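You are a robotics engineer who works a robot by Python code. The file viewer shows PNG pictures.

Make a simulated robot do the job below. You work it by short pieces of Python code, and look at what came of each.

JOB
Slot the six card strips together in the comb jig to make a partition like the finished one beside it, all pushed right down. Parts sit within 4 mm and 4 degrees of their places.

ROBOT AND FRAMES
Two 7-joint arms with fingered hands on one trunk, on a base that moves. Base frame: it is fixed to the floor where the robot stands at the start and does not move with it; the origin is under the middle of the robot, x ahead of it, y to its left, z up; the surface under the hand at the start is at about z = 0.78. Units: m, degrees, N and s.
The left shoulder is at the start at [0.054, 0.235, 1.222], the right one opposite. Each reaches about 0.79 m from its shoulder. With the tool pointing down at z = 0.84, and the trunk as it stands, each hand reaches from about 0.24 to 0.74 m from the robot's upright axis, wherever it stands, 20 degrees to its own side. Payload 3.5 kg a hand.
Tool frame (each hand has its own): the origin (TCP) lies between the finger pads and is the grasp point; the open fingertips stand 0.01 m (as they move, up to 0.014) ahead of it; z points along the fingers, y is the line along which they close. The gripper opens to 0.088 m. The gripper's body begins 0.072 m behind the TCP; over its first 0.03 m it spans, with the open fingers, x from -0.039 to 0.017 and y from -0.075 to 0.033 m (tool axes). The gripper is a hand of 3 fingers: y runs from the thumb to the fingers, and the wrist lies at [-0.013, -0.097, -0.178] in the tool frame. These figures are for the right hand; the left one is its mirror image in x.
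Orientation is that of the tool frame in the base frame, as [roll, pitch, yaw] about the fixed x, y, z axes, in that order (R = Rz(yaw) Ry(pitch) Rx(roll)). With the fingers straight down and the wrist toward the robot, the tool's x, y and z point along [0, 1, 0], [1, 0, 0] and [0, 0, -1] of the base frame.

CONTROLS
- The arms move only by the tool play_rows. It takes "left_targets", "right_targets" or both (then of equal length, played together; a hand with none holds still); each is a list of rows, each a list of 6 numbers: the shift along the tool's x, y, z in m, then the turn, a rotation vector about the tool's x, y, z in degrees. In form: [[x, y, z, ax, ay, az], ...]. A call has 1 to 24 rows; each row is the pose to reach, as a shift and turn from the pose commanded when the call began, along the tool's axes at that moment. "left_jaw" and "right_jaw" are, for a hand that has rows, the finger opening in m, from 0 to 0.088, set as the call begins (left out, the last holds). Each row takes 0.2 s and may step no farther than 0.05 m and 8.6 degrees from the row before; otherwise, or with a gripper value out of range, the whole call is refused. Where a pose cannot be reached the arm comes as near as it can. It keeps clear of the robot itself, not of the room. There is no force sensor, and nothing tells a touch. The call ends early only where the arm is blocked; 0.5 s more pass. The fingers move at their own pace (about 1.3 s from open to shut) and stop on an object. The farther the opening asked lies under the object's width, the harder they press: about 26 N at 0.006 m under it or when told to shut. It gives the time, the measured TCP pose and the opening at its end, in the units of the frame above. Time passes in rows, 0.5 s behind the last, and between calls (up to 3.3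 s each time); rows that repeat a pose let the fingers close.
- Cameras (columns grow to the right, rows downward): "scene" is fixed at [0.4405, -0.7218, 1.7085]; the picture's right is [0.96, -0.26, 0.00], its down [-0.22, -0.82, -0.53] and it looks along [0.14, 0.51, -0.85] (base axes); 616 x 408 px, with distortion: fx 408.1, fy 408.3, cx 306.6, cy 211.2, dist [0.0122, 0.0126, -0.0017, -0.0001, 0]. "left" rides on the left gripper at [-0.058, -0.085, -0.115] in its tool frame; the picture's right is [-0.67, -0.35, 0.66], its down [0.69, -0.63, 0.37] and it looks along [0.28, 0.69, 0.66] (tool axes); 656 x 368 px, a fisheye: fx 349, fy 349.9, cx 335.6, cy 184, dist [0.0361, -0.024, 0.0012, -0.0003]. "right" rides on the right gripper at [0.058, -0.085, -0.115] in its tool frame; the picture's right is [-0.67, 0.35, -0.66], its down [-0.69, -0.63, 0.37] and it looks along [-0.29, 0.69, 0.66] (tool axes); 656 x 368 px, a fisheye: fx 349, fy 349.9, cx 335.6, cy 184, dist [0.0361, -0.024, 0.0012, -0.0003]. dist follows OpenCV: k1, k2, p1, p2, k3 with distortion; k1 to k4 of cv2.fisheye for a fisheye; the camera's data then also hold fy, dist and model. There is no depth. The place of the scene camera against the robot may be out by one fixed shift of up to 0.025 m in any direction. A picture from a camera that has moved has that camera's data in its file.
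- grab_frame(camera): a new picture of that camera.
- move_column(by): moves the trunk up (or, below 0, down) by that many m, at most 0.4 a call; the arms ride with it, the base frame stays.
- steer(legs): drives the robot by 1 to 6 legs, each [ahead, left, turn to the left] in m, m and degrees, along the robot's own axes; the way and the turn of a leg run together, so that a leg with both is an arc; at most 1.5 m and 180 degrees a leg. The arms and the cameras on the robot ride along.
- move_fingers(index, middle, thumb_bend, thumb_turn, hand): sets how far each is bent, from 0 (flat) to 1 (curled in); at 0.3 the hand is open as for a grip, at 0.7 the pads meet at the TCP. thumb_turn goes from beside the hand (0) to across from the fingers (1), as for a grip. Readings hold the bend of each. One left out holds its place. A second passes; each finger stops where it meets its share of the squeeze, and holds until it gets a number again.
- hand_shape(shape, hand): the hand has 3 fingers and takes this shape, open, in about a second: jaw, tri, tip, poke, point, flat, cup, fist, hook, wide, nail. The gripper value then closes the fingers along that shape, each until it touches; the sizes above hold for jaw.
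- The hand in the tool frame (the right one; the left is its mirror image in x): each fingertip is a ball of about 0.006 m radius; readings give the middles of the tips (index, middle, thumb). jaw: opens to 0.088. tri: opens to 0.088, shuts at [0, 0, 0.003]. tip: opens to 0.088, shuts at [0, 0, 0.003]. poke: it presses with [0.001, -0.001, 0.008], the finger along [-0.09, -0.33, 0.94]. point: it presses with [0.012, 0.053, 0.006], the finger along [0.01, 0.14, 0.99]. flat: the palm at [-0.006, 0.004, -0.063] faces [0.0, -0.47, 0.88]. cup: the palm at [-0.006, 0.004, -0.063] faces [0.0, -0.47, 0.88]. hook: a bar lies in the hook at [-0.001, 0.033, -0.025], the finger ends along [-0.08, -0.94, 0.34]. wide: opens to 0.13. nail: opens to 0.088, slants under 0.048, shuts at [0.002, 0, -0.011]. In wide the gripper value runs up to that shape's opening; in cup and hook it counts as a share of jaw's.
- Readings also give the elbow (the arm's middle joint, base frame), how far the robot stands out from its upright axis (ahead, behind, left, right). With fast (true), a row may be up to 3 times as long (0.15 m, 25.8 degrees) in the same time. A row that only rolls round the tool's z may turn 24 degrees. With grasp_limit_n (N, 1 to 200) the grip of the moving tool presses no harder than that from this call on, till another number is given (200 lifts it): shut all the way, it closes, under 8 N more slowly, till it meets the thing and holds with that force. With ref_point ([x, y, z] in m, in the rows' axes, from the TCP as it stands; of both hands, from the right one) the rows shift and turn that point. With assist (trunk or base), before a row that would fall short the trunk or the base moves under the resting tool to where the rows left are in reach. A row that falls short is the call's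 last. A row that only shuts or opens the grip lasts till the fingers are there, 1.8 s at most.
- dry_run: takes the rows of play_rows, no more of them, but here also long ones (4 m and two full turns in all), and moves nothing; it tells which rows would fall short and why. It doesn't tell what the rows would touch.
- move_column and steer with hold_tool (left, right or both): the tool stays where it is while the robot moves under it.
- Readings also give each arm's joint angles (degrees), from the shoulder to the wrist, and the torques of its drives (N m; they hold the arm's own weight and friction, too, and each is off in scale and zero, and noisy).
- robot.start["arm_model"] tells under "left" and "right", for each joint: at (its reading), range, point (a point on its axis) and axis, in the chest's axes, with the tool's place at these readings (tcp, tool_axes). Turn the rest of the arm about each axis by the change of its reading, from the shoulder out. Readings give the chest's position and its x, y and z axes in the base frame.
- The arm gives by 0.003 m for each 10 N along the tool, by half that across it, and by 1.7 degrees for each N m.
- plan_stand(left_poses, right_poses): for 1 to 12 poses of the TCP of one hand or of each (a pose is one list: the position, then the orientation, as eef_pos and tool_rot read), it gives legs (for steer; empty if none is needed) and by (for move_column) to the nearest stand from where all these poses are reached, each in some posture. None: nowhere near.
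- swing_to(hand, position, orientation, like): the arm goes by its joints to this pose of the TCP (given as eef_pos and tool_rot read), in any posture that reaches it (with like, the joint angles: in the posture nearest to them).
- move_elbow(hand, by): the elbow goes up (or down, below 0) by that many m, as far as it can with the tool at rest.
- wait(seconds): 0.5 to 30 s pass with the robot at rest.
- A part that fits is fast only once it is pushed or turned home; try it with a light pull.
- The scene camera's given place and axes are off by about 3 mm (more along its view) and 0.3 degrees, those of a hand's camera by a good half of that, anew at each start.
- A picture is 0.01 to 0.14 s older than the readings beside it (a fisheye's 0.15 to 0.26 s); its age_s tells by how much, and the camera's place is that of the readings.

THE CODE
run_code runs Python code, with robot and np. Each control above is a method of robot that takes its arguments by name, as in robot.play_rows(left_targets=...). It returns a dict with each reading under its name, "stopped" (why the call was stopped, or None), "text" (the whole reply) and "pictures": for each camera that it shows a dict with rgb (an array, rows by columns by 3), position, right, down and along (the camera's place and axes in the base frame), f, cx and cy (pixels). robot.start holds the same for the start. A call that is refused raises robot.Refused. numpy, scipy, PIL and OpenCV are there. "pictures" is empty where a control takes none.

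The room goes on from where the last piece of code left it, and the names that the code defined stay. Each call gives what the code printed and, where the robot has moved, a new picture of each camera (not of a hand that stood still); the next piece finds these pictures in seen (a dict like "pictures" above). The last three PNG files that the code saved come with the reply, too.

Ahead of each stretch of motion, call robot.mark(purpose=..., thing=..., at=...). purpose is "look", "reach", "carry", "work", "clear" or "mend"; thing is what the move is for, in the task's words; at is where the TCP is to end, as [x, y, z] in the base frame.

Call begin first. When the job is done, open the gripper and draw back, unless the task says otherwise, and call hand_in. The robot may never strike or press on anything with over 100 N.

Request:
begin()

```text
The code runs in /workdir/runs/start0.
time: 0.0
left_eef_pos: [0.5583, -0.0472, 1.0915]
left_tool_rot: [-179.9, -0.1, 90.0]
left_gripper_width: 0.0875
left_shape: jaw
left_bend: [0.3, 0.3, 0.3, 0.97]
left_fingertips: [[-0.0055, 0.0488, 0.0024], [0.0084, 0.0495, 0.0025], [0.0002, -0.0494, 0.0006]]
left_joint angles: [80.6, 13.8, -43.6, 79.4, 75.9, -123.4, 103.2]
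left_joint torques: [14.35, 3.99, 3.43, 3.21, -0.43, -0.27, 0.15]
left_elbow: [0.3496, 0.2082, 1.1576]
right_eef_pos: [0.331, -0.4114, 1.0465]
right_tool_rot: [-180.0, 0.0, 90.0]
right_gripper_width: 0.0878
right_shape: jaw
right_bend: [0.3, 0.3, 0.3, 0.97]
right_fingertips: [[0.0053, 0.0488, 0.0022], [-0.0092, 0.0491, 0.003], [0.0002, -0.05, 0.0016]]
right_joint angles: [10.4, 145.7, -40.1, 137.6, 35.6, -5.9, 99.1]
right_joint torques: [3.06, 10.39, 1.97, -2.43, 0.1, -0.13, 0.0]
right_elbow: [0.0467, -0.4243, 1.4477]
trunk travel left (down, up): [-0.285, 0.17]
robot x, y, heading: [0.0038, -0.0023, -0.2]
stands out: [0.623, 0.23, 0.3, 0.501]
chest position: [-0.004, -0.002, 1.2094]
chest axes: [[0.9968, 0.0001, -0.08], [0.0, 1.0, 0.0015], [0.08, -0.0015, 0.9968]]
at 0 s; pictures: scene, right, left
```

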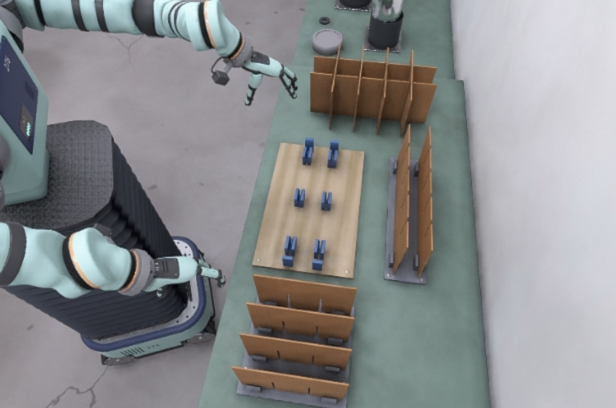

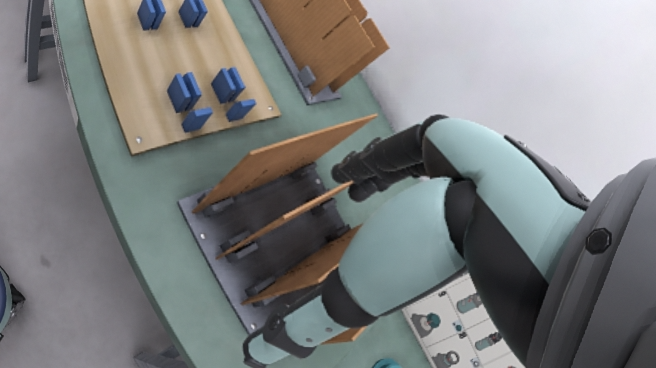

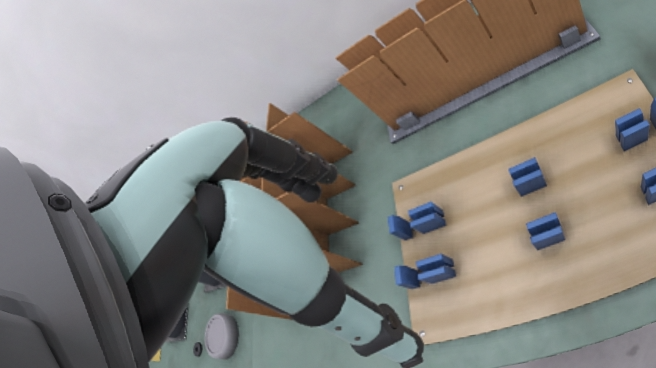

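```python
import numpy as np, cv2, pickle
from PIL import Image
S = robot.start
print(S.keys())
for k,v in S['pictures'].items():
    print(k, {kk:(vv if kk!='rgb' else vv.shape) for kk,vv in v.items()})
print(S['arm_model'])
def up(img, box, s, name):
    x0,y0,x1,y1 = box
    c = img[y0:y1, x0:x1]
    c = cv2.resize(c, None, fx=s, fy=s, interpolation=cv2.INTER_CUBIC)
    Image.fromarray(c).save(name)
sc = S['pictures']['scene']['rgb']
up(sc,(220,120,460,408),4,'a.png')
up(sc,(290,20,460,160),6,'b.png')
up(S['pictures']['left']['rgb'],(300,0,656,368),3,'c.png')
```

```text
dict_keys(['stopped', 'text', 'time', 'left_eef_pos', 'left_tool_rot', 'left_gripper_width', 'left_shape', 'left_bend', 'left_fingertips', 'left_joint angles', 'left_joint torques', 'left_elbow', 'right_eef_pos', 'right_tool_rot', 'right_gripper_width', 'right_shape', 'right_bend', 'right_fingertips', 'right_joint angles', 'right_joint torques', 'right_elbow', 'trunk travel left (down, up)', 'robot x, y, heading', 'stands out', 'chest position', 'chest axes', 'pictures', 'arm_model'])
scene {'position': array([ 0.4405, -0.7218,  1.7085]), 'right': array([ 0.9649, -0.2625,  0.    ]), 'down': array([-0.2229, -0.8193, -0.5282]), 'along': array([ 0.1387,  0.5097, -0.8491]), 'f': 408.1, 'cx': 306.6, 'cy': 211.2, 'fy': 408.3, 'dist': array([ 0.0122,  0.0126, -0.0017, -0.0001,  0.    ]), 'model': 'radial', 'age_s': 0.021, 'rgb': (408, 616, 3)}
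right {'position': array([ 0.2466, -0.352 ,  1.1617]), 'right': array([ 0.3482, -0.6714,  0.6543]), 'down': array([-0.6295, -0.6847, -0.3675]), 'along': array([ 0.6947, -0.2839, -0.6609]), 'f': 349.0, 'cx': 335.6, 'cy': 184.0, 'fy': 349.9, 'dist': array([ 0.0361, -0.024 ,  0.0012, -0.0003]), 'model': 'fisheye', 'age_s': 0.18, 'rgb': (368, 656, 3)}
left {'position': array([ 0.4749, -0.1053,  1.2064]), 'right': array([-0.3488, -0.6696, -0.6557]), 'down': array([-0.6301,  0.6855, -0.3648]), 'along': array([ 0.6938,  0.2859, -0.661 ]), 'f': 349.0, 'cx': 335.6, 'cy': 184.0, 'fy': 349.9, 'dist': array([ 0.0361, -0.024 ,  0.0012, -0.0003]), 'model': 'fisheye', 'age_s': 0.173, 'rgb': (368, 656, 3)}
{'left': {'at': [80.58, 13.77, -43.58, 79.4, 75.94, -123.38, 103.24], 'range': [[-66.0, 170.0], [-23.0, 147.0], [-147.0, 147.0], [2.0, 144.0], [-164.0, 164.0], [-164.0, 164.0], [-172.0, 172.0]], 'point': [[0.0372, 0.1748, 0.0008], [0.0568, 0.2373, 0.0166], [0.1458, 0.2365, 0.0011], [0.3557, 0.2094, -0.021], [0.4067, 0.1354, 0.0125], [0.4566, -0.0311, 0.0995], [0.4932, -0.0312, 0.0584]], 'axis': [[0.0006, -0.9558, -0.2941], [0.1616, -0.2901, 0.9432], [-0.9851, 0.0091, 0.1716], [-0.1537, -0.4932, -0.8562], [-0.2567, 0.8567, -0.4474], [-0.9622, 0.1978, -0.187], [-0.6647, 0.0015, 0.7471]], 'slides': [False, False, False, False, False, False, False], 'tcp': [0.5676, -0.0441, -0.0699], 'tool_axes': [[-0.0001, 1.0, -0.0021], [0.9967, 0.0003, 0.0812], [0.0812, -0.0021, -0.9967]]}, 'right': {'at': [10.38, 145.7, -40.09, 137.57, 35.58, -5.92, 99.11], 'range': [[-66.0, 170.0], [-23.0, 147.0], [-147.0, 147.0], [2.0, 144.0], [-164.0, 164.0], [-164.0, 164.0], [-172.0, 172.0]], 'point': [[0.0372, -0.1712, 0.0013], [0.0407, -0.2385, 0.0017], [0.0304, -0.2896, 0.0755], [0.0307, -0.4229, 0.2413], [0.1063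, -0.4363, 0.1838], [0.2333, -0.4194, 0.0376], [0.2699, -0.4194, -0.0035]], 'axis': [[-0.0008, -0.9549, 0.2969], [-0.9832, -0.0534, -0.1743], [-0.1141, -0.5654, 0.8169], [0.5244, 0.6641, 0.5329], [0.6535, 0.0872, -0.7519], [0.9712, 0.1372, 0.1949], [0.665, -0.0012, -0.7468]], 'slides': [False, False, False, False, False, False, False], 'tcp': [0.3444, -0.407, -0.1317], 'tool_axes': [[0.0002, 1.0, -0.0015], [0.9967, 0.0, 0.0817], [0.0817, -0.0015, -0.9967]]}}
at 0 s; pictures: a.png, b.png, c.png
```

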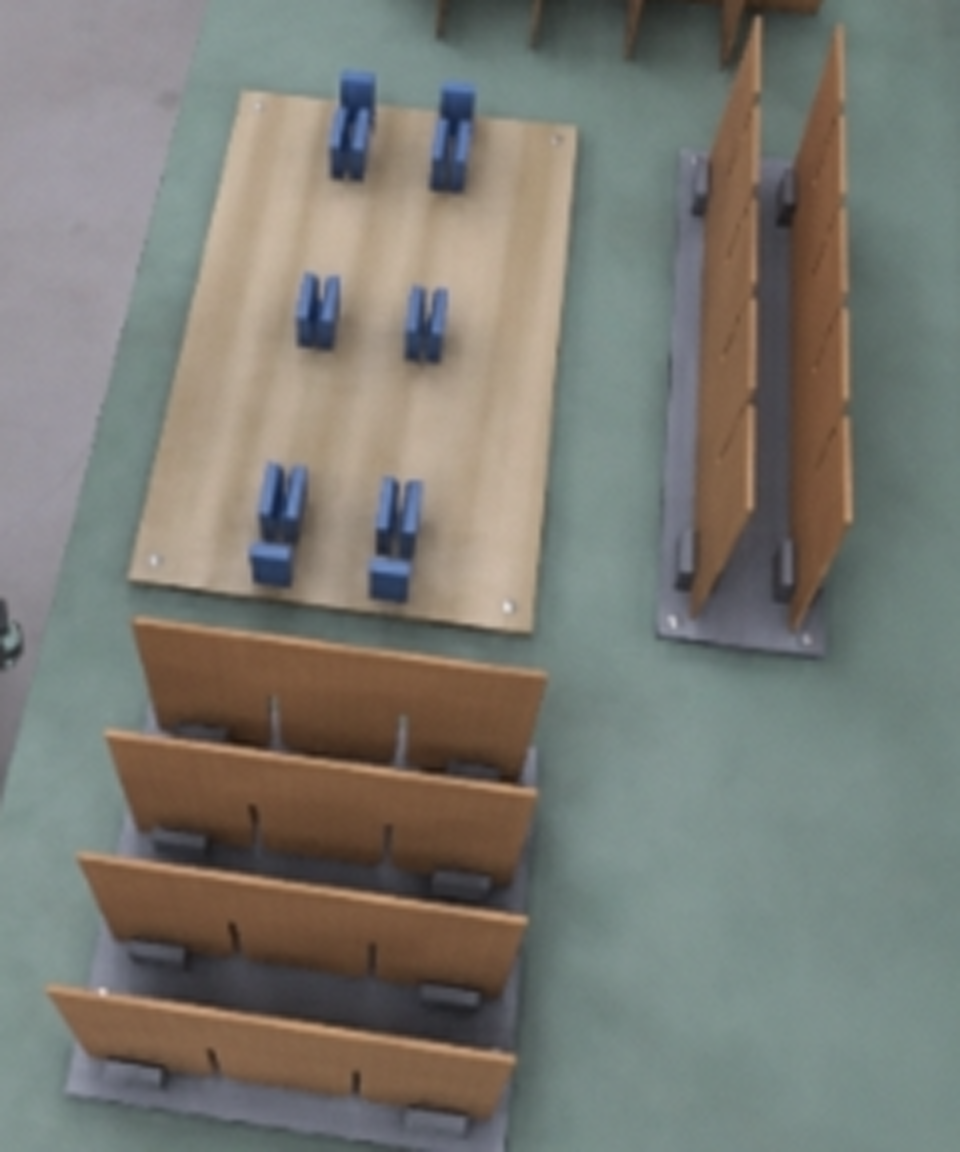

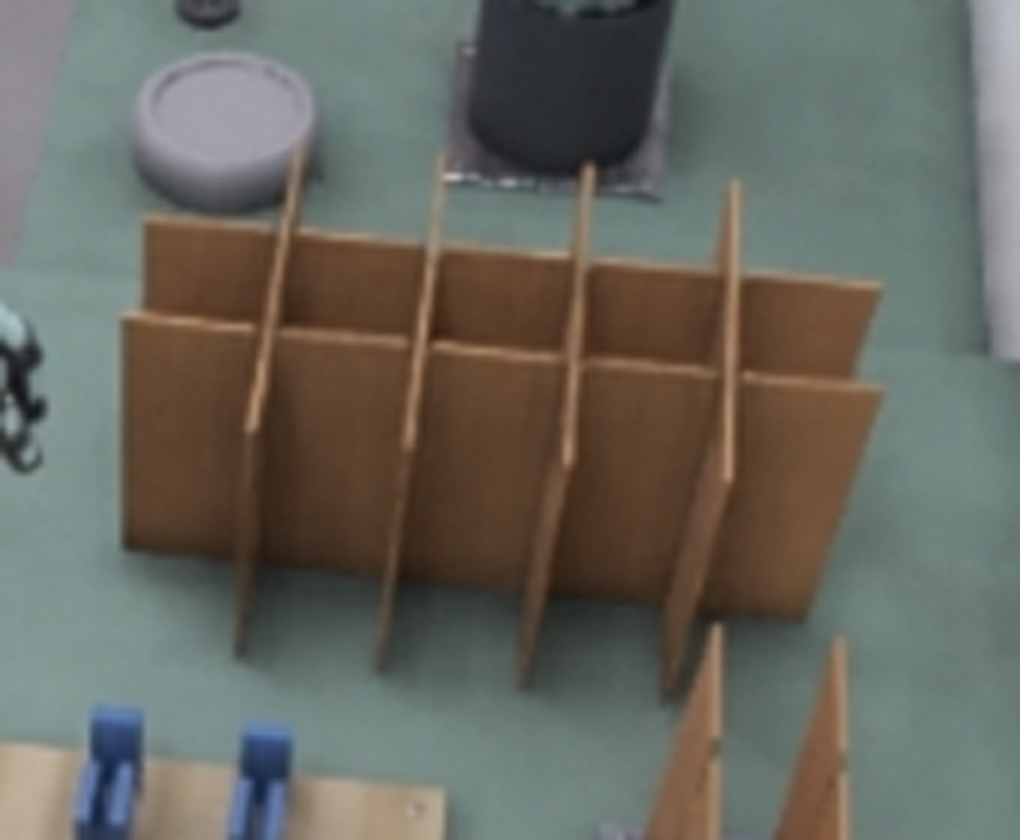

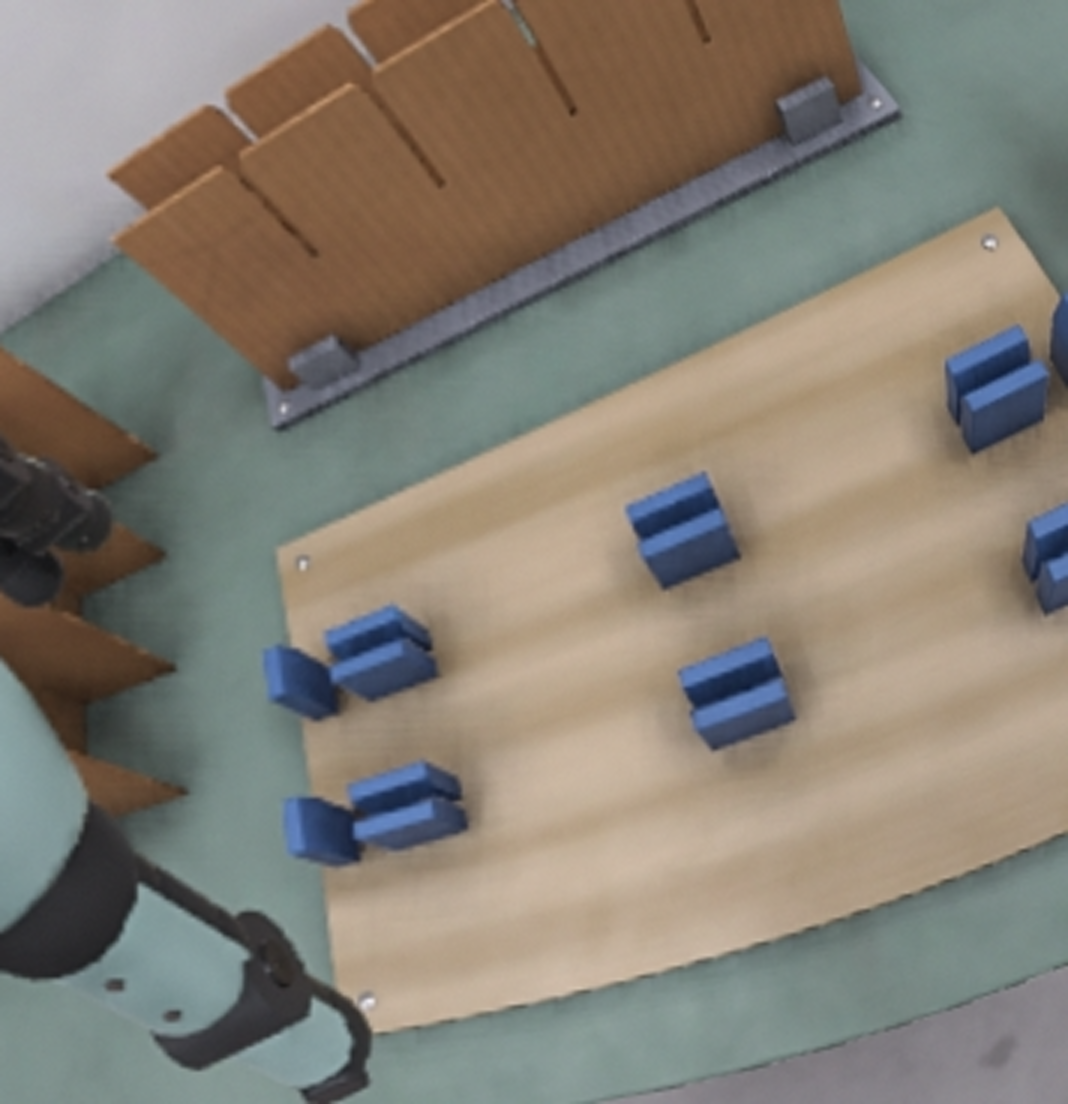

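```python
from scipy.spatial.transform import Rotation as Rot
from scipy.optimize import least_squares
def camR(c):
    R=np.array([c['right'],c['down'],c['along']],float)
    u,_,vt=np.linalg.svd(R); return u@vt
def proj(c,P):
    P=np.atleast_2d(np.array(P,float)); X=(P-c['position'])@camR(c).T
    d=c['dist']
    if c['model']=='fisheye':
        r=np.hypot(X[:,0],X[:,1]); th=np.arctan2(r,X[:,2])
        td=th*(1+d[0]*th**2+d[1]*th**4+d[2]*th**6+d[3]*th**8)
        s=td/np.maximum(r,1e-12); x=X[:,0]*s; y=X[:,1]*s
    else:
        x0=X[:,0]/X[:,2]; y0=X[:,1]/X[:,2]; r2=x0**2+y0**2
        k=1+d[0]*r2+d[1]*r2**2+d[4]*r2**3
        x=x0*k+2*d[2]*x0*y0+d[3]*(r2+2*x0**2); y=y0*k+d[2]*(r2+2*y0**2)+2*d[3]*x0*y0
    return np.stack([c['f']*x+c['cx'],c['fy']*y+c['cy']],1)
def ray(c,uv):
    uv=np.atleast_2d(np.array(uv,float)); d=c['dist']
    x=(uv[:,0]-c['cx'])/c['f']; y=(uv[:,1]-c['cy'])/c['fy']
    if c['model']=='fisheye':
        td=np.hypot(x,y); th=td.copy()
        for _ in range(20):
            f=th*(1+d[0]*th**2+d[1]*th**4+d[2]*th**6+d[3]*th**8)-td
            th-=f/(1+3*d[0]*th**2+5*d[1]*th**4+7*d[2]*th**6+9*d[3]*th**8)
        s=np.sin(th)/np.maximum(td,1e-12); D=np.stack([x*s,y*s,np.cos(th)],1)
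    else:
        K=np.array([[c['f'],0,c['cx']],[0,c['fy'],c['cy']],[0,0,1]])
        p=cv2.undistortPoints(uv.reshape(-1,1,2),K,np.array(d)).reshape(-1,2)
        D=np.c_[p,np.ones(len(p))]; D/=np.linalg.norm(D,axis=1)[:,None]
    return D@camR(c)
def onz(c,uv,z):
    D=ray(c,uv); t=(z-c['position'][2])/D[:,2]; return c['position']+D*t[:,None]
def tri(obs):
    A=np.zeros((3,3)); b=np.zeros(3)
    for c,uv in obs:
        d=ray(c,uv)[0]; M=np.eye(3)-np.outer(d,d); A+=M; b+=M@c['position']
    P=np.linalg.solve(A,b)
    return P,[np.round(proj(c,P)[0]-uv,1) for c,uv in obs]
def crop(c,box,s,name,pts=None,lines=None,grid=True,gain=1.0):
    img=c['rgb'] if isinstance(c,dict) else c
    x0,y0,x1,y1=box
    im=cv2.resize(np.ascontiguousarray(img[y0:y1,x0:x1]),None,fx=s,fy=s,interpolation=cv2.INTER_CUBIC)
    if gain!=1: im=np.clip(im.astype(float)*gain,0,255).astype(np.uint8)
    T=lambda p:((np.array(p)-[x0,y0]+0.5)*s-0.5)
    if grid:
        st=10 if s>=5 else 20
        for x in range((x0//st+1)*st,x1,st):
            u=int(round(T([x,0])[0])); cv2.line(im,(u,0),(u,8),(255,255,0),1); cv2.putText(im,str(x),(u-12,20),0,0.38,(255,255,0),1)
        for y in range((y0//st+1)*st,y1,st):
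            v=int(round(T([0,y])[1])); cv2.line(im,(0,v),(8,v),(255,255,0),1); cv2.putText(im,str(y),(10,v+4),0,0.38,(255,255,0),1)
    if lines is not None:
        for L in lines:
            col=(255,0,0)
            if isinstance(L,tuple): L,col=L
            q=np.clip(T(L),-1e4,1e4); cv2.polylines(im,[np.round(q*16).astype(np.int32)],False,col,1,cv2.LINE_AA,4)
    if pts is not None:
        for p in pts:
            q=T(p); cv2.circle(im,tuple(np.round(q*16).astype(int)),2*16,(255,0,0),-1,cv2.LINE_AA,4)
    Image.fromarray(im).save(name); return im
P0=S['pictures']; cs,cr,cl=P0['scene'],P0['right'],P0['left']
crop(cr,(80,0,400,200),4,'a.png')
crop(cr,(160,100,400,368),4,'b.png')
crop(cl,(320,0,656,200),4,'c.png')
```

```text
at 0 s; pictures: a.png, b.png, c.png
```

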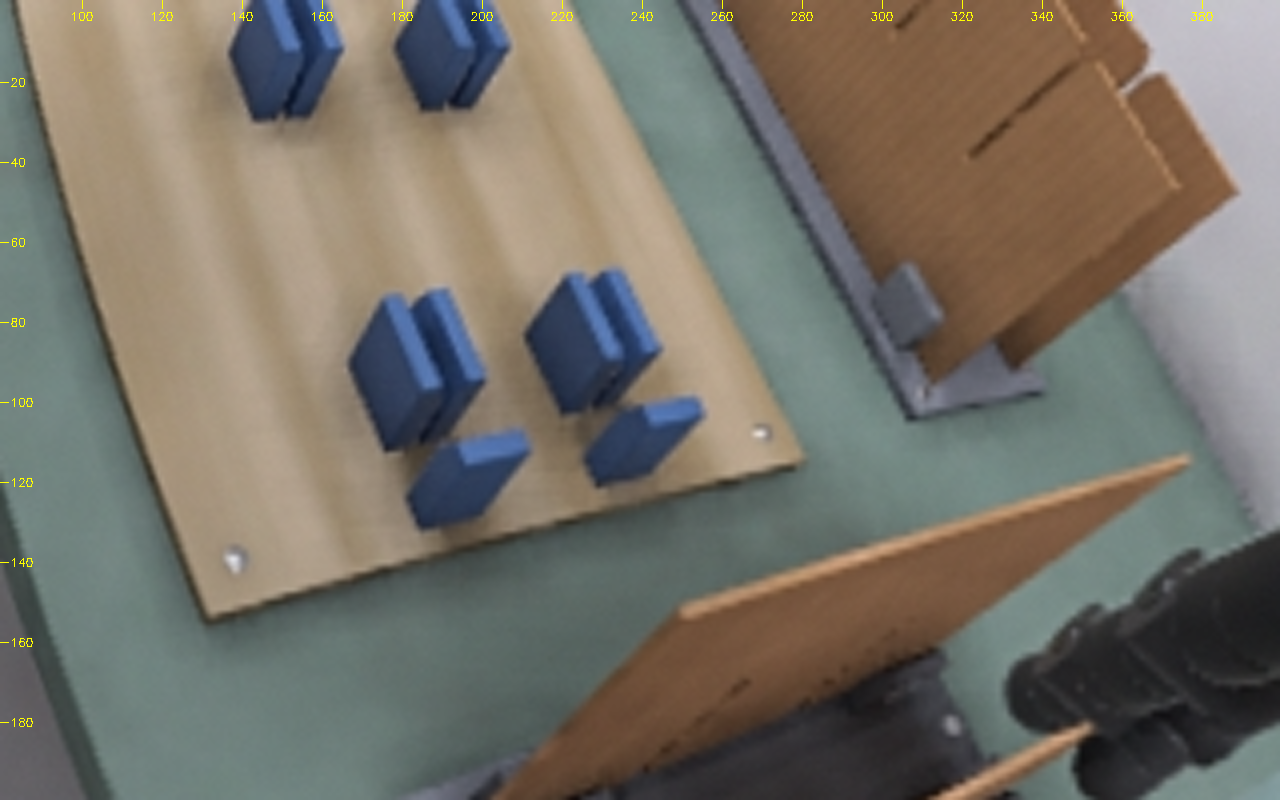

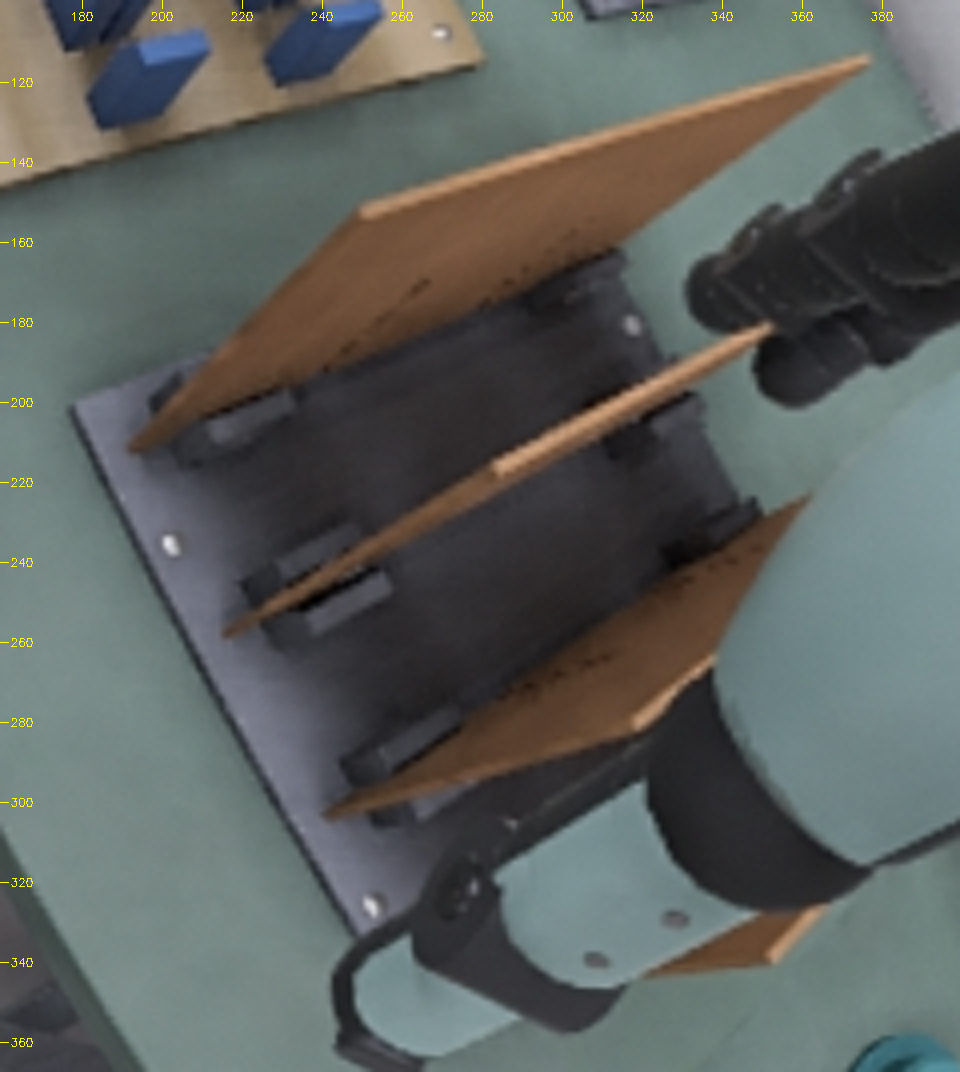

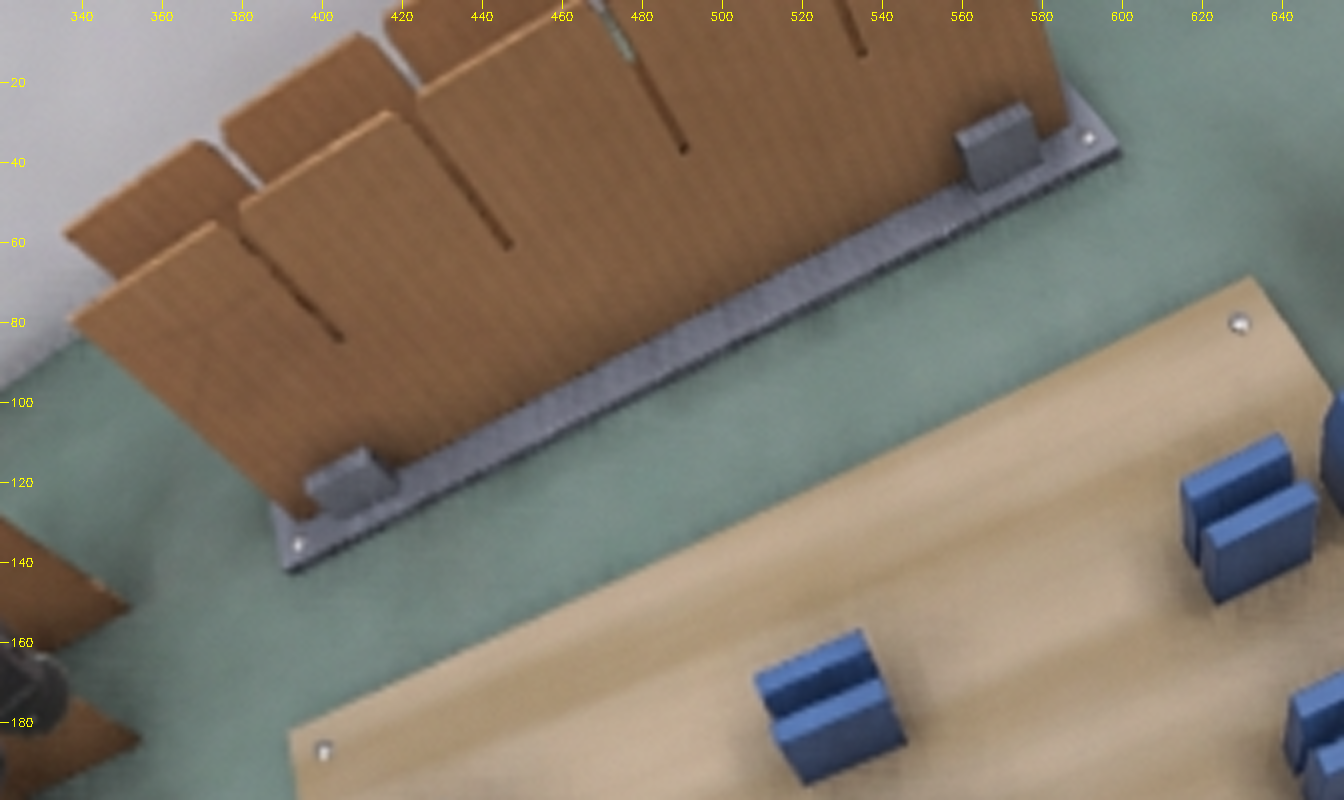

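```python
def px(o,s,p): return np.array(o)+(np.array(p,float)+0.5)/s-0.5
A=lambda p:px((220,120),4,p); B=lambda p:px((80,0),4,p); C=lambda p:px((320,0),4,p); C3=lambda p:px((300,0),3,p); B2=lambda p:px((160,100),4,p)
obs={
'jTL':[('s',A((259,105))),('l',C3((367,1001)))],
'jTR':[('s',A((557,139))),('l',C((323,750)))],
'jBL':[('s',A((155,561))),('r',B((235,559)))],
'jBR':[('s',A((509,606))),('r',B((761,432))),('l',C((1239,323)))],
'rBL':[('s',A((672,622))),('r',B((921,393))),('l',C((1088,137)))],
'rTL':[('s',A((693,160))),('l',C((298,544)))],
'L1n':[('s',A((751,510))),('r',B((1178,187)))],
'L2n':[('s',A((849,520))),('r',B((1237,191)))],
'L1f':[('s',A((758,18))),('l',C((70,321)))],
'L2f':[('s',A((839,28))),('l',C((64,234)))],
'S1a':[('s',A((135,621))),('r',B((681,611)))],
'S1b':[('s',A((546,675))),('r',B((1189,459)))],
'S2a':[('s',A((107,733))),('r',B2((495,468)))],
'S3a':[('s',A((80,858))),('r',B2((634,724)))],
'S4a':[('s',A((49,989))),('r',B2((772,960)))],
}
cams={'s':cs,'r':cr,'l':cl}
def adj(c,d):
    c2=dict(c); R=camR(c)@Rot.from_rotvec(d[3:]).as_matrix().T
    c2['position']=c['position']+d[:3]; c2['right'],c2['down'],c2['along']=R; return c2
names=list(obs)
x0=np.r_[np.zeros(18),np.concatenate([tri([(cams[k],uv) for k,uv in obs[n]])[0] for n in names])]
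def res(x):
    cc={k:adj(cams[k],x[6*i:6*i+6]) for i,k in enumerate('srl')}
    r=[x[:3]/0.015,x[3:6]/np.radians(0.25),x[6:9]/0.0015,x[9:12]/np.radians(0.15),x[12:15]/0.0015,x[15:18]/np.radians(0.15)]
    for i,n in enumerate(names):
        for k,uv in obs[n]: r.append((proj(cc[k],x[18+3*i:21+3*i])[0]-uv)/0.4)
    z=x[18+2:18+12:3]; r.append((z-z.mean())/0.0003)
    return np.concatenate(r)
o=least_squares(res,x0); x=o.x
np.set_printoptions(precision=4,suppress=True,linewidth=160)
print(o.cost,x[:18].reshape(3,6))
for i,n in enumerate(names): print(n,x[18+3*i:21+3*i])
cs2,cr2,cl2=[adj(cams[k],x[6*i:6*i+6]) for i,k in enumerate('srl')]
dS=x[:6].copy()
print(o.fun[18:]*0.4)
```

```text
4.389353838540286 [[ 0.0131  0.0105  0.0013 -0.0026 -0.0002 -0.004 ]
 [ 0.0006 -0.0008 -0.0002 -0.001  -0.001   0.0012]
 [-0.0008  0.0007  0.0002  0.0014  0.0011 -0.001 ]]
jTL [0.6029 0.072  0.7885]
jTR [ 0.8042 -0.016   0.7885]
jBL [ 0.4537 -0.2664  0.7885]
jBR [ 0.6548 -0.3533  0.7885]
rBL [ 0.7473 -0.3895  0.7885]
rTL [ 0.8916 -0.0606  0.7891]
L1n [ 0.7627 -0.3931  0.9381]
L2n [ 0.8097 -0.4131  0.9376]
L1f [ 0.9037 -0.069   0.9379]
L2f [ 0.9506 -0.0898  0.937 ]
S1a [ 0.4371 -0.3678  0.9363]
S1b [ 0.6281 -0.452   0.9383]
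S2a [ 0.4121 -0.4225  0.9375]
S3a [ 0.3885 -0.4781  0.9361]
S4a [ 0.3639 -0.5328  0.9375]
[-0.053   0.2843 -0.1123  0.0042  0.0608  0.0598 -0.0072  0.0428  0.0267 -0.1519  0.0163  0.0726 -0.1099 -0.0463  0.1338 -0.0251 -0.0025  0.0322  0.177
 -0.0741 -0.097  -0.0444  0.1352 -0.0203 -0.0002  0.0005 -0.0003 -0.0001  0.007  -0.2453  0.0281  0.1825 -0.0082  0.2288 -0.0266 -0.1846 -0.015   0.0615
 -0.0366 -0.0043  0.0154 -0.0668  0.0425  0.0048  0.0455 -0.177   0.0126  0.0751 -0.0348  0.1689 -0.0159 -0.1115  0.0199 -0.0414  0.0021  0.0197  0.1312
 -0.1754  0.0069  0.1026 -0.2142  0.1989 -0.008  -0.1527  0.0175  0.0139  0.0008 -0.0322]
at 0 s; pictures: none, as the robot has not moved
```

```python
PT={n:x[18+3*i:21+3*i].copy() for i,n in enumerate(names)}
O=np.mean([PT[n] for n in ['jTL','jTR','jBL','jBR']],0); O[2]=0
vv=(PT['jTL']+PT['jTR']-PT['jBL']-PT['jBR']); yawW=np.arctan2(vv[1],vv[0])-np.pi/2
print(O,np.degrees(yawW))
RW=Rot.from_euler('z',yawW).as_matrix()
toW=lambda P:(np.array(P)-O)@RW
toB=lambda p:np.array(p)@RW.T+O
for n in names: print(n,toW(PT[n]))
for n,p in dict(S2b=(535,793),S3b=(526,919),S4b=(514,1057)).items(): print(n,toW(onz(cs2,A(p),0.9375)[0]))
print('robot',toW([0,0,0]))
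crop(cl,(380,150,560,300),7,'a.png')
crop(cr,(130,0,270,140),8,'b.png')
crop(cs,(275,130,350,280),7,'c.png')
```

```text
[ 0.6289 -0.1409  0.    ] -23.835240604327513
jTL [-0.1098  0.1842  0.7885]
jTR [0.1098 0.1851 0.7885]
jBL [-0.1095 -0.1856  0.7885]
jBR [ 0.1095 -0.1838  0.7885]
rBL [ 0.2087 -0.1796  0.7885]
rTL [0.2078 0.1796 0.7891]
L1n [ 0.2243 -0.1766  0.9381]
L2n [ 0.2753 -0.1759  0.9376]
L1f [0.2223 0.1768 0.9379]
L2f [0.2736 0.1768 0.937 ]
S1a [-0.0838 -0.285   0.9363]
S1b [ 0.125  -0.2849  0.9383]
S2a [-0.0845 -0.3452  0.9375]
S3a [-0.0837 -0.4056  0.9361]
S4a [-0.0841 -0.4656  0.9375]
S2b [ 0.1248 -0.3444  0.9375]
S3b [ 0.1257 -0.4035  0.9375]
S4b [ 0.1257 -0.4631  0.9375]
robot [-0.6322 -0.1253  0.    ]
at 0 s; pictures: a.png, b.png, c.png
```

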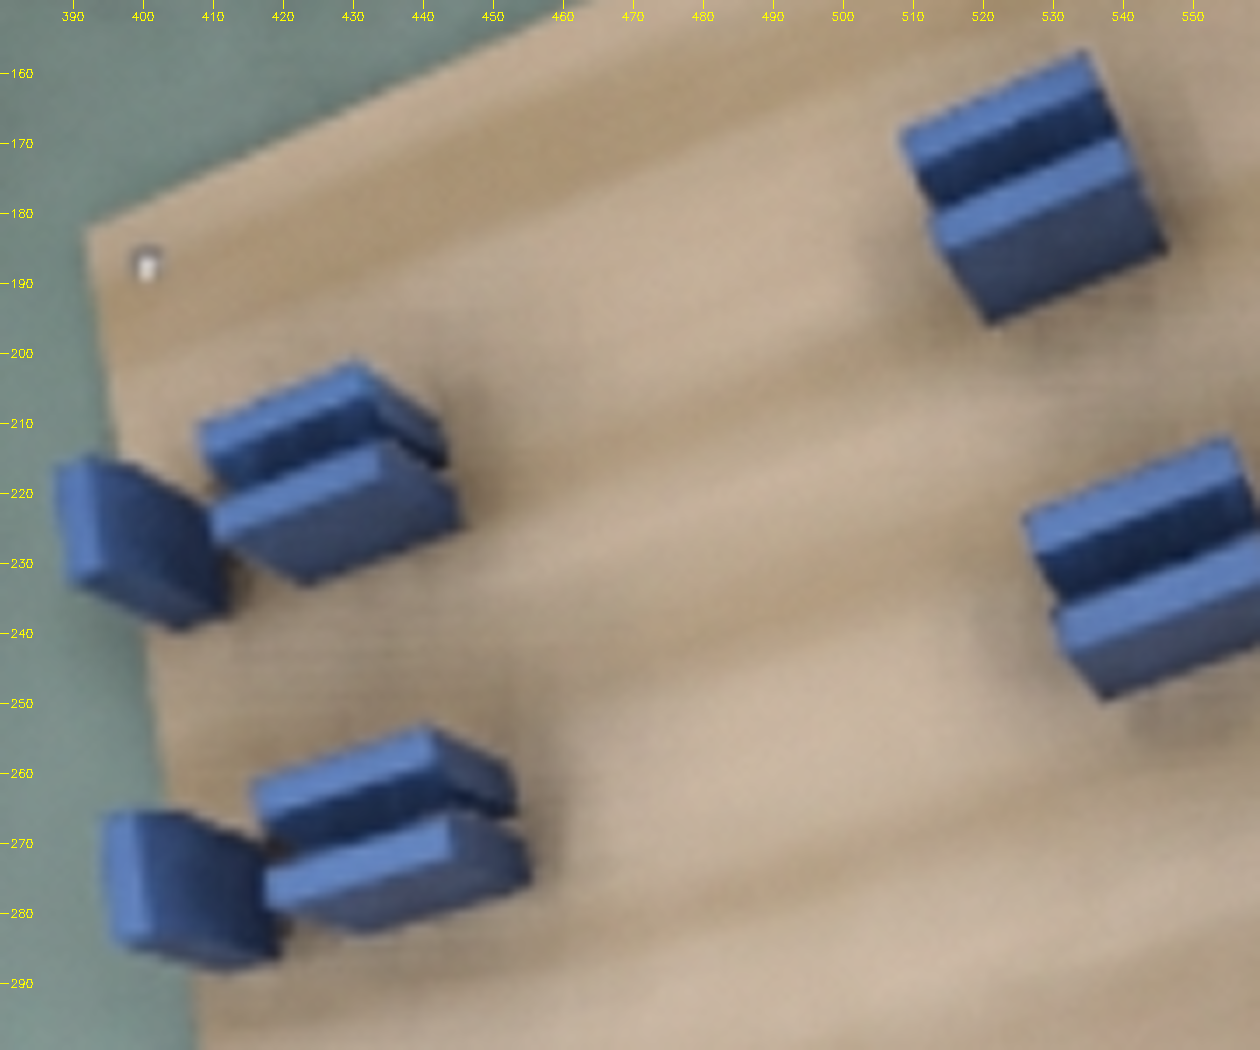

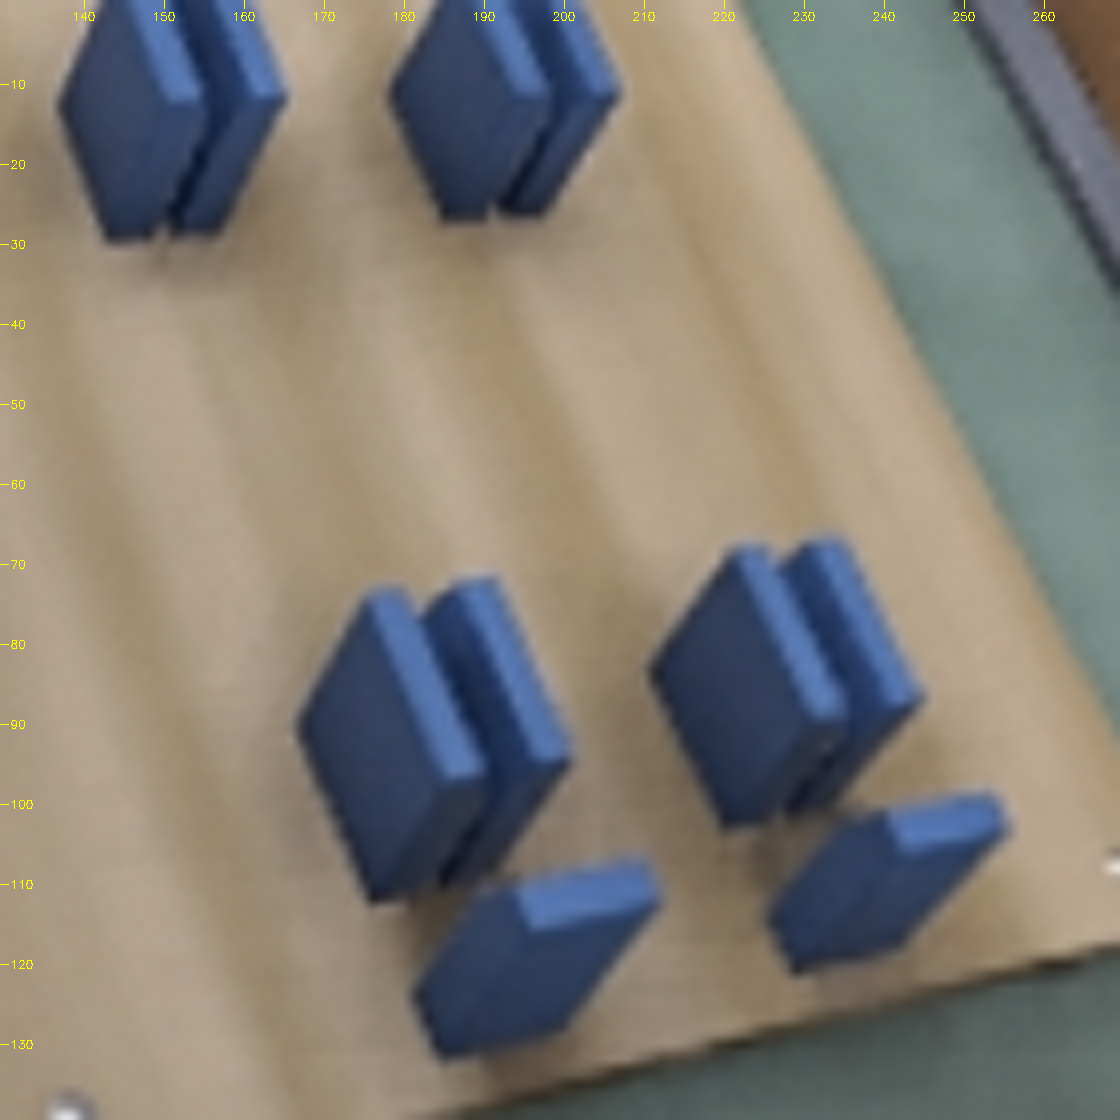

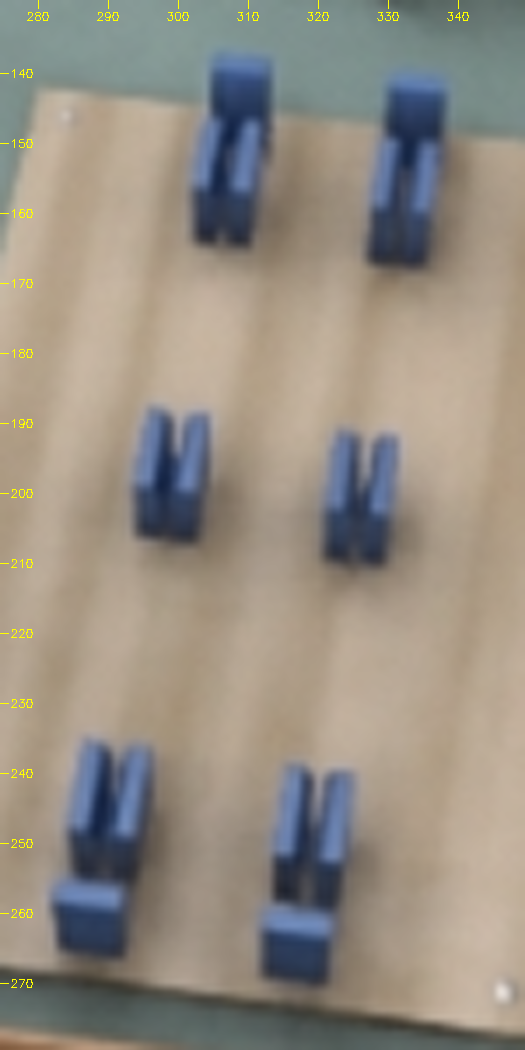

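```python
Rr=lambda p:px((130,0),8,p); Ll=lambda p:px((380,150),7,p); Ss=lambda p:px((275,130),7,p)
print('base pts'); 
for p in [(297,727),(371,903),(107,243),(220,236),(440,220),(545,216),(722,828),(649,673),(412,995),(440,1060),(767,918),(792,975)]: print(p,toW(onz(cr2,Rr(p),0.787)[0]))
for p in [(990,326),(1168,250),(305,587),(466,525),(1104,702),(535,882)]: print(p,toW(onz(cl2,Ll(p),0.787)[0]))
# tops
def T(*o):
    P,e=tri(o); print(toW(P),e)
T((cr2,Rr((540,928))),(cs2,Ss((53,900))))
T((cr2,Rr((464,780))),(cs2,Ss((80,828))))
T((cr2,Rr((553,760))),(cs2,Ss((128,832))))
T((cr2,Rr((513,98+0))),(cl2,Ll((1125,154))))
T((cr2,Rr((530,95))),(cl2,Ll((1125,154))),(cs2,Ss((338,497))))
T((cr2,Rr((604,93))),(cl2,Ll((1092,66))),(cs2,Ss((381,501))))
T((cl2,Ll((936,235))),(cs2,Ss((347,432))))
T((cl2,Ll((906,145))),(cs2,Ss((387,436))))
T((cl2,Ll((72,462))),(cs2,Ss((446,85))))
T((cl2,Ll((85,580))),(cs2,Ss((389,81))))
def onplaneW(c,uv,ax,val):
    o=toW(c['position']); d=ray(c,uv)[0]@RW; t=(val-o[ax])/d[ax]; return o+d*t
print('long slots')
for p in [(342,341),(511,247),(685,152),(864,55),(215,222),(243,207),(392,112),(419,96),(300,520),(1068,125),(70,321)]: print(p,onplaneW(cl2,C(p),0,0.2225))
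for p in [(970,157),(895,33),(1098,62),(1086,40),(1178,187),(932,382)]: print(p,onplaneW(cr2,B(p),0,0.2225))
print('short slots')
for p,v in [((274,697),-.285),((402,717),-.285),((252,806),-.345),((388,826),-.345),((233,924),-.405),((372,945),-.405),((211,1050),-.465),((356,1073),-.465),((88,1057),-.465),((494,1117),-.465)]: print(p,onplaneW(cs2,A(p),1,v))
for p,v in [((130,450),-.285),((224,636),-.345),((328,817),-.405)]: print(p,onplaneW(cr2,B2(p),1,v))
print('finished')
F=lambda p:px((290,20),6,p)
for p in [(125,315),(882,388),(147,219),(880,287),(300,147),(252,430),(443,155),(409,445),(590,166),(568,462),(737,181),(728,478)]: print(p,toW(onz(cs2,F(p),0.93)[0]))
for p in [(124,549),(806,619),(238,657),(381,672),(523,688),(667,700)]: print(p,toW(onz(cs2,F(p),0.78)[0]))
```

```text
base pts
(297, 727) [-0.046  -0.1262  0.787 ]
(371, 903) [-0.046  -0.1611  0.787 ]
(107, 243) [-0.0464 -0.0176  0.787 ]
(220, 236) [-0.0233 -0.0178  0.787 ]
(440, 220) [ 0.025  -0.0165  0.787 ]
(545, 216) [ 0.0494 -0.0163  0.787 ]
(722, 828) [ 0.0259 -0.1602  0.787 ]
(649, 673) [ 0.0259 -0.1264  0.787 ]
(412, 995) [-0.0458 -0.1787  0.787 ]
(440, 1060) [-0.0459 -0.1909  0.787 ]
(767, 918) [ 0.0263 -0.1792  0.787 ]
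(792, 975) [ 0.0257 -0.1909  0.787 ]
(990, 326) [0.0251 0.0175 0.787 ]
(1168, 250) [ 0.0255 -0.0179  0.787 ]
(305, 587) [0.0253 0.1619 0.787 ]
(466, 525) [0.026  0.1256 0.787 ]
(1104, 702) [-0.0469  0.0173  0.787 ]
(535, 882) [-0.046   0.1256  0.787 ]
[-0.0466 -0.1923  0.8308] [array([-0. , -0.2]), array([-0. ,  0.1])]
[-0.0431 -0.161   0.8232] [array([-0.1, -0.5]), array([-0. ,  0.3])]
[-0.0265 -0.1602  0.8233] [array([-0.1, -0.5]), array([-0. ,  0.3])]
[ 0.0271 -0.0172  0.822 ] [array([ 1.2, -0.1]), array([0.1, 1.6])]
[ 0.0277 -0.0167  0.8253] [array([ 0.2, -1.4]), array([-1. ,  0.2]), array([-0.3,  1.2])]
[ 0.0439 -0.017   0.8265] [array([ 0.4, -1.5]), array([-0.8,  0.6]), array([-0.2,  1.2])]
[0.0277 0.0171 0.8246] [array([0.1, 0. ]), array([ 0., -0.])]
[0.0433 0.0161 0.8275] [array([0.6, 0.3]), array([ 0.2, -0.2])]
[0.0466 0.1851 0.8329] [array([-0., -0.]), array([-0.,  0.])]
[0.0235 0.1876 0.8291] [array([0.2, 0.1]), array([ 0.1, -0.1])]
long slots
(342, 341) [0.2225 0.1086 0.8622]
(511, 247) [0.2225 0.0362 0.861 ]
(685, 152) [ 0.2225 -0.0352  0.8605]
(864, 55) [ 0.2225 -0.1085  0.8611]
(215, 222) [0.2225 0.1113 0.9386]
(243, 207) [0.2225 0.1003 0.9375]
(392, 112) [0.2225 0.0402 0.9378]
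(419, 96) [0.2225 0.0299 0.9376]
(300, 520) [0.2225 0.1783 0.7855]
(1068, 125) [ 0.2225 -0.1776  0.7838]
(70, 321) [0.2225 0.1769 0.9377]
(970, 157) [ 0.2225 -0.1061  0.8634]
(895, 33) [ 0.2225 -0.0345  0.8632]
(1098, 62) [ 0.2225 -0.1137  0.9384]
(1086, 40) [ 0.2225 -0.1027  0.9392]
(1178, 187) [ 0.2225 -0.177   0.9391]
(932, 382) [ 0.2225 -0.1743  0.7863]
short slots
(274, 697) [-0.0154 -0.285   0.853 ]
(402, 717) [ 0.0554 -0.285   0.8502]
(252, 806) [-0.0171 -0.345   0.8493]
(388, 826) [ 0.0558 -0.345   0.8493]
(233, 924) [-0.0166 -0.405   0.8435]
(372, 945) [ 0.0557 -0.405   0.844 ]
(211, 1050) [-0.017  -0.465   0.8364]
(356, 1073) [ 0.0562 -0.465   0.8366]
(88, 1057) [-0.0923 -0.465   0.7453]
(494, 1117) [ 0.1304 -0.465   0.764 ]
(130, 450) [-0.0686 -0.285   0.7566]
(224, 636) [-0.535  -0.345   1.7262]
(328, 817) [-0.0986 -0.405   0.8204]
finished
(125, 315) [-0.0565  0.3451  0.93  ]
(882, 388) [0.2964 0.3459 0.93  ]
(147, 219) [-0.0556  0.4151  0.93  ]
(880, 287) [0.2965 0.4162 0.93  ]
(300, 147) [0.0124 0.4805 0.93  ]
(252, 430) [0.0119 0.2766 0.93  ]
(443, 155) [0.0835 0.4846 0.93  ]
(409, 445) [0.0835 0.2773 0.93  ]
(590, 166) [0.1561 0.4865 0.93  ]
(568, 462) [0.1555 0.2767 0.93  ]
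(737, 181) [0.2282 0.4852 0.93  ]
(728, 478) [0.2271 0.2768 0.93  ]
(124, 549) [-0.0557  0.3451  0.78  ]
(806, 619) [0.2984 0.3467 0.78  ]
(238, 657) [0.0125 0.2784 0.78  ]
(381, 672) [0.0854 0.2789 0.78  ]
(523, 688) [0.1573 0.2785 0.78  ]
(667, 700) [0.2293 0.281  0.78  ]
at 0 s; pictures: none, as the robot has not moved
```

```python
print('table edge',[toW(onz(cs2,p,0.78)[0]) for p in [(200,406),(222,315),(245,220),(270,120),(290,60)]])
print('table edge r',[toW(onz(cr2,p,0.78)[0]) for p in [(60,20),(80,110),(107,198),(170,330)]])
yW=np.degrees(yawW)
def poseW(p,yaw): return list(np.round(toB(p),4))+[180,0,round(yaw+yW,2)]
LP=[poseW(p,90) for p in [(0.2235,0,0.915),(0.2745,0,0.915),(0.2745,0,0.99),(-0.036,0,0.915),(-0.036,0,0.99)]]
RP=[poseW(p,180) for p in [(0.02,-0.285,0.915),(0.02,-0.465,0.915),(0.02,-0.465,1.1),(0.02,-0.285,1.1),(0,0.108,0.915),(0,0.108,1.1),(0,-0.108,0.915)]]
for kw in [dict(left_poses=LP),dict(right_poses=RP),dict(left_poses=LP,right_poses=RP),dict(right_poses=LP+RP)]:
    try:
        r=robot.plan_stand(**kw); print(r['text'])
    except Exception as e: print('err',e)
crop(cs,(0,100,260,408),3,'a.png')
crop(cr,(0,0,220,368),3,'b.png')
```

```text
table edge [array([-0.1615, -0.5233,  0.78  ]), array([-0.1654, -0.3314,  0.78  ]), array([-0.17  , -0.0743,  0.78  ]), array([-0.1738,  0.2889,  0.78  ]), array([-0.1594,  0.5762,  0.78  ])]
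table edge r [array([-0.1636,  0.0246,  0.78  ]), array([-0.165 , -0.1247,  0.78  ]), array([-0.169 , -0.2379,  0.78  ]), array([-0.1707, -0.3937,  0.78  ])]
legs: [[0.15, -0.3, 0.0], [0.0, 0.0, -30.0]]
by: 0.0
legs: [[0.15, -0.075, 0.0], [0.0, 0.0, 15.0]]
by: 0.0
legs: [[0.3, 0.0, 0.0], [0.0, 0.0, -15.0]]
by: -0.1
legs: [[0.15, -0.075, 0.0], [0.0, 0.0, 30.0]]
by: -0.1
at 0 s; pictures: scene, a.png, b.png
```

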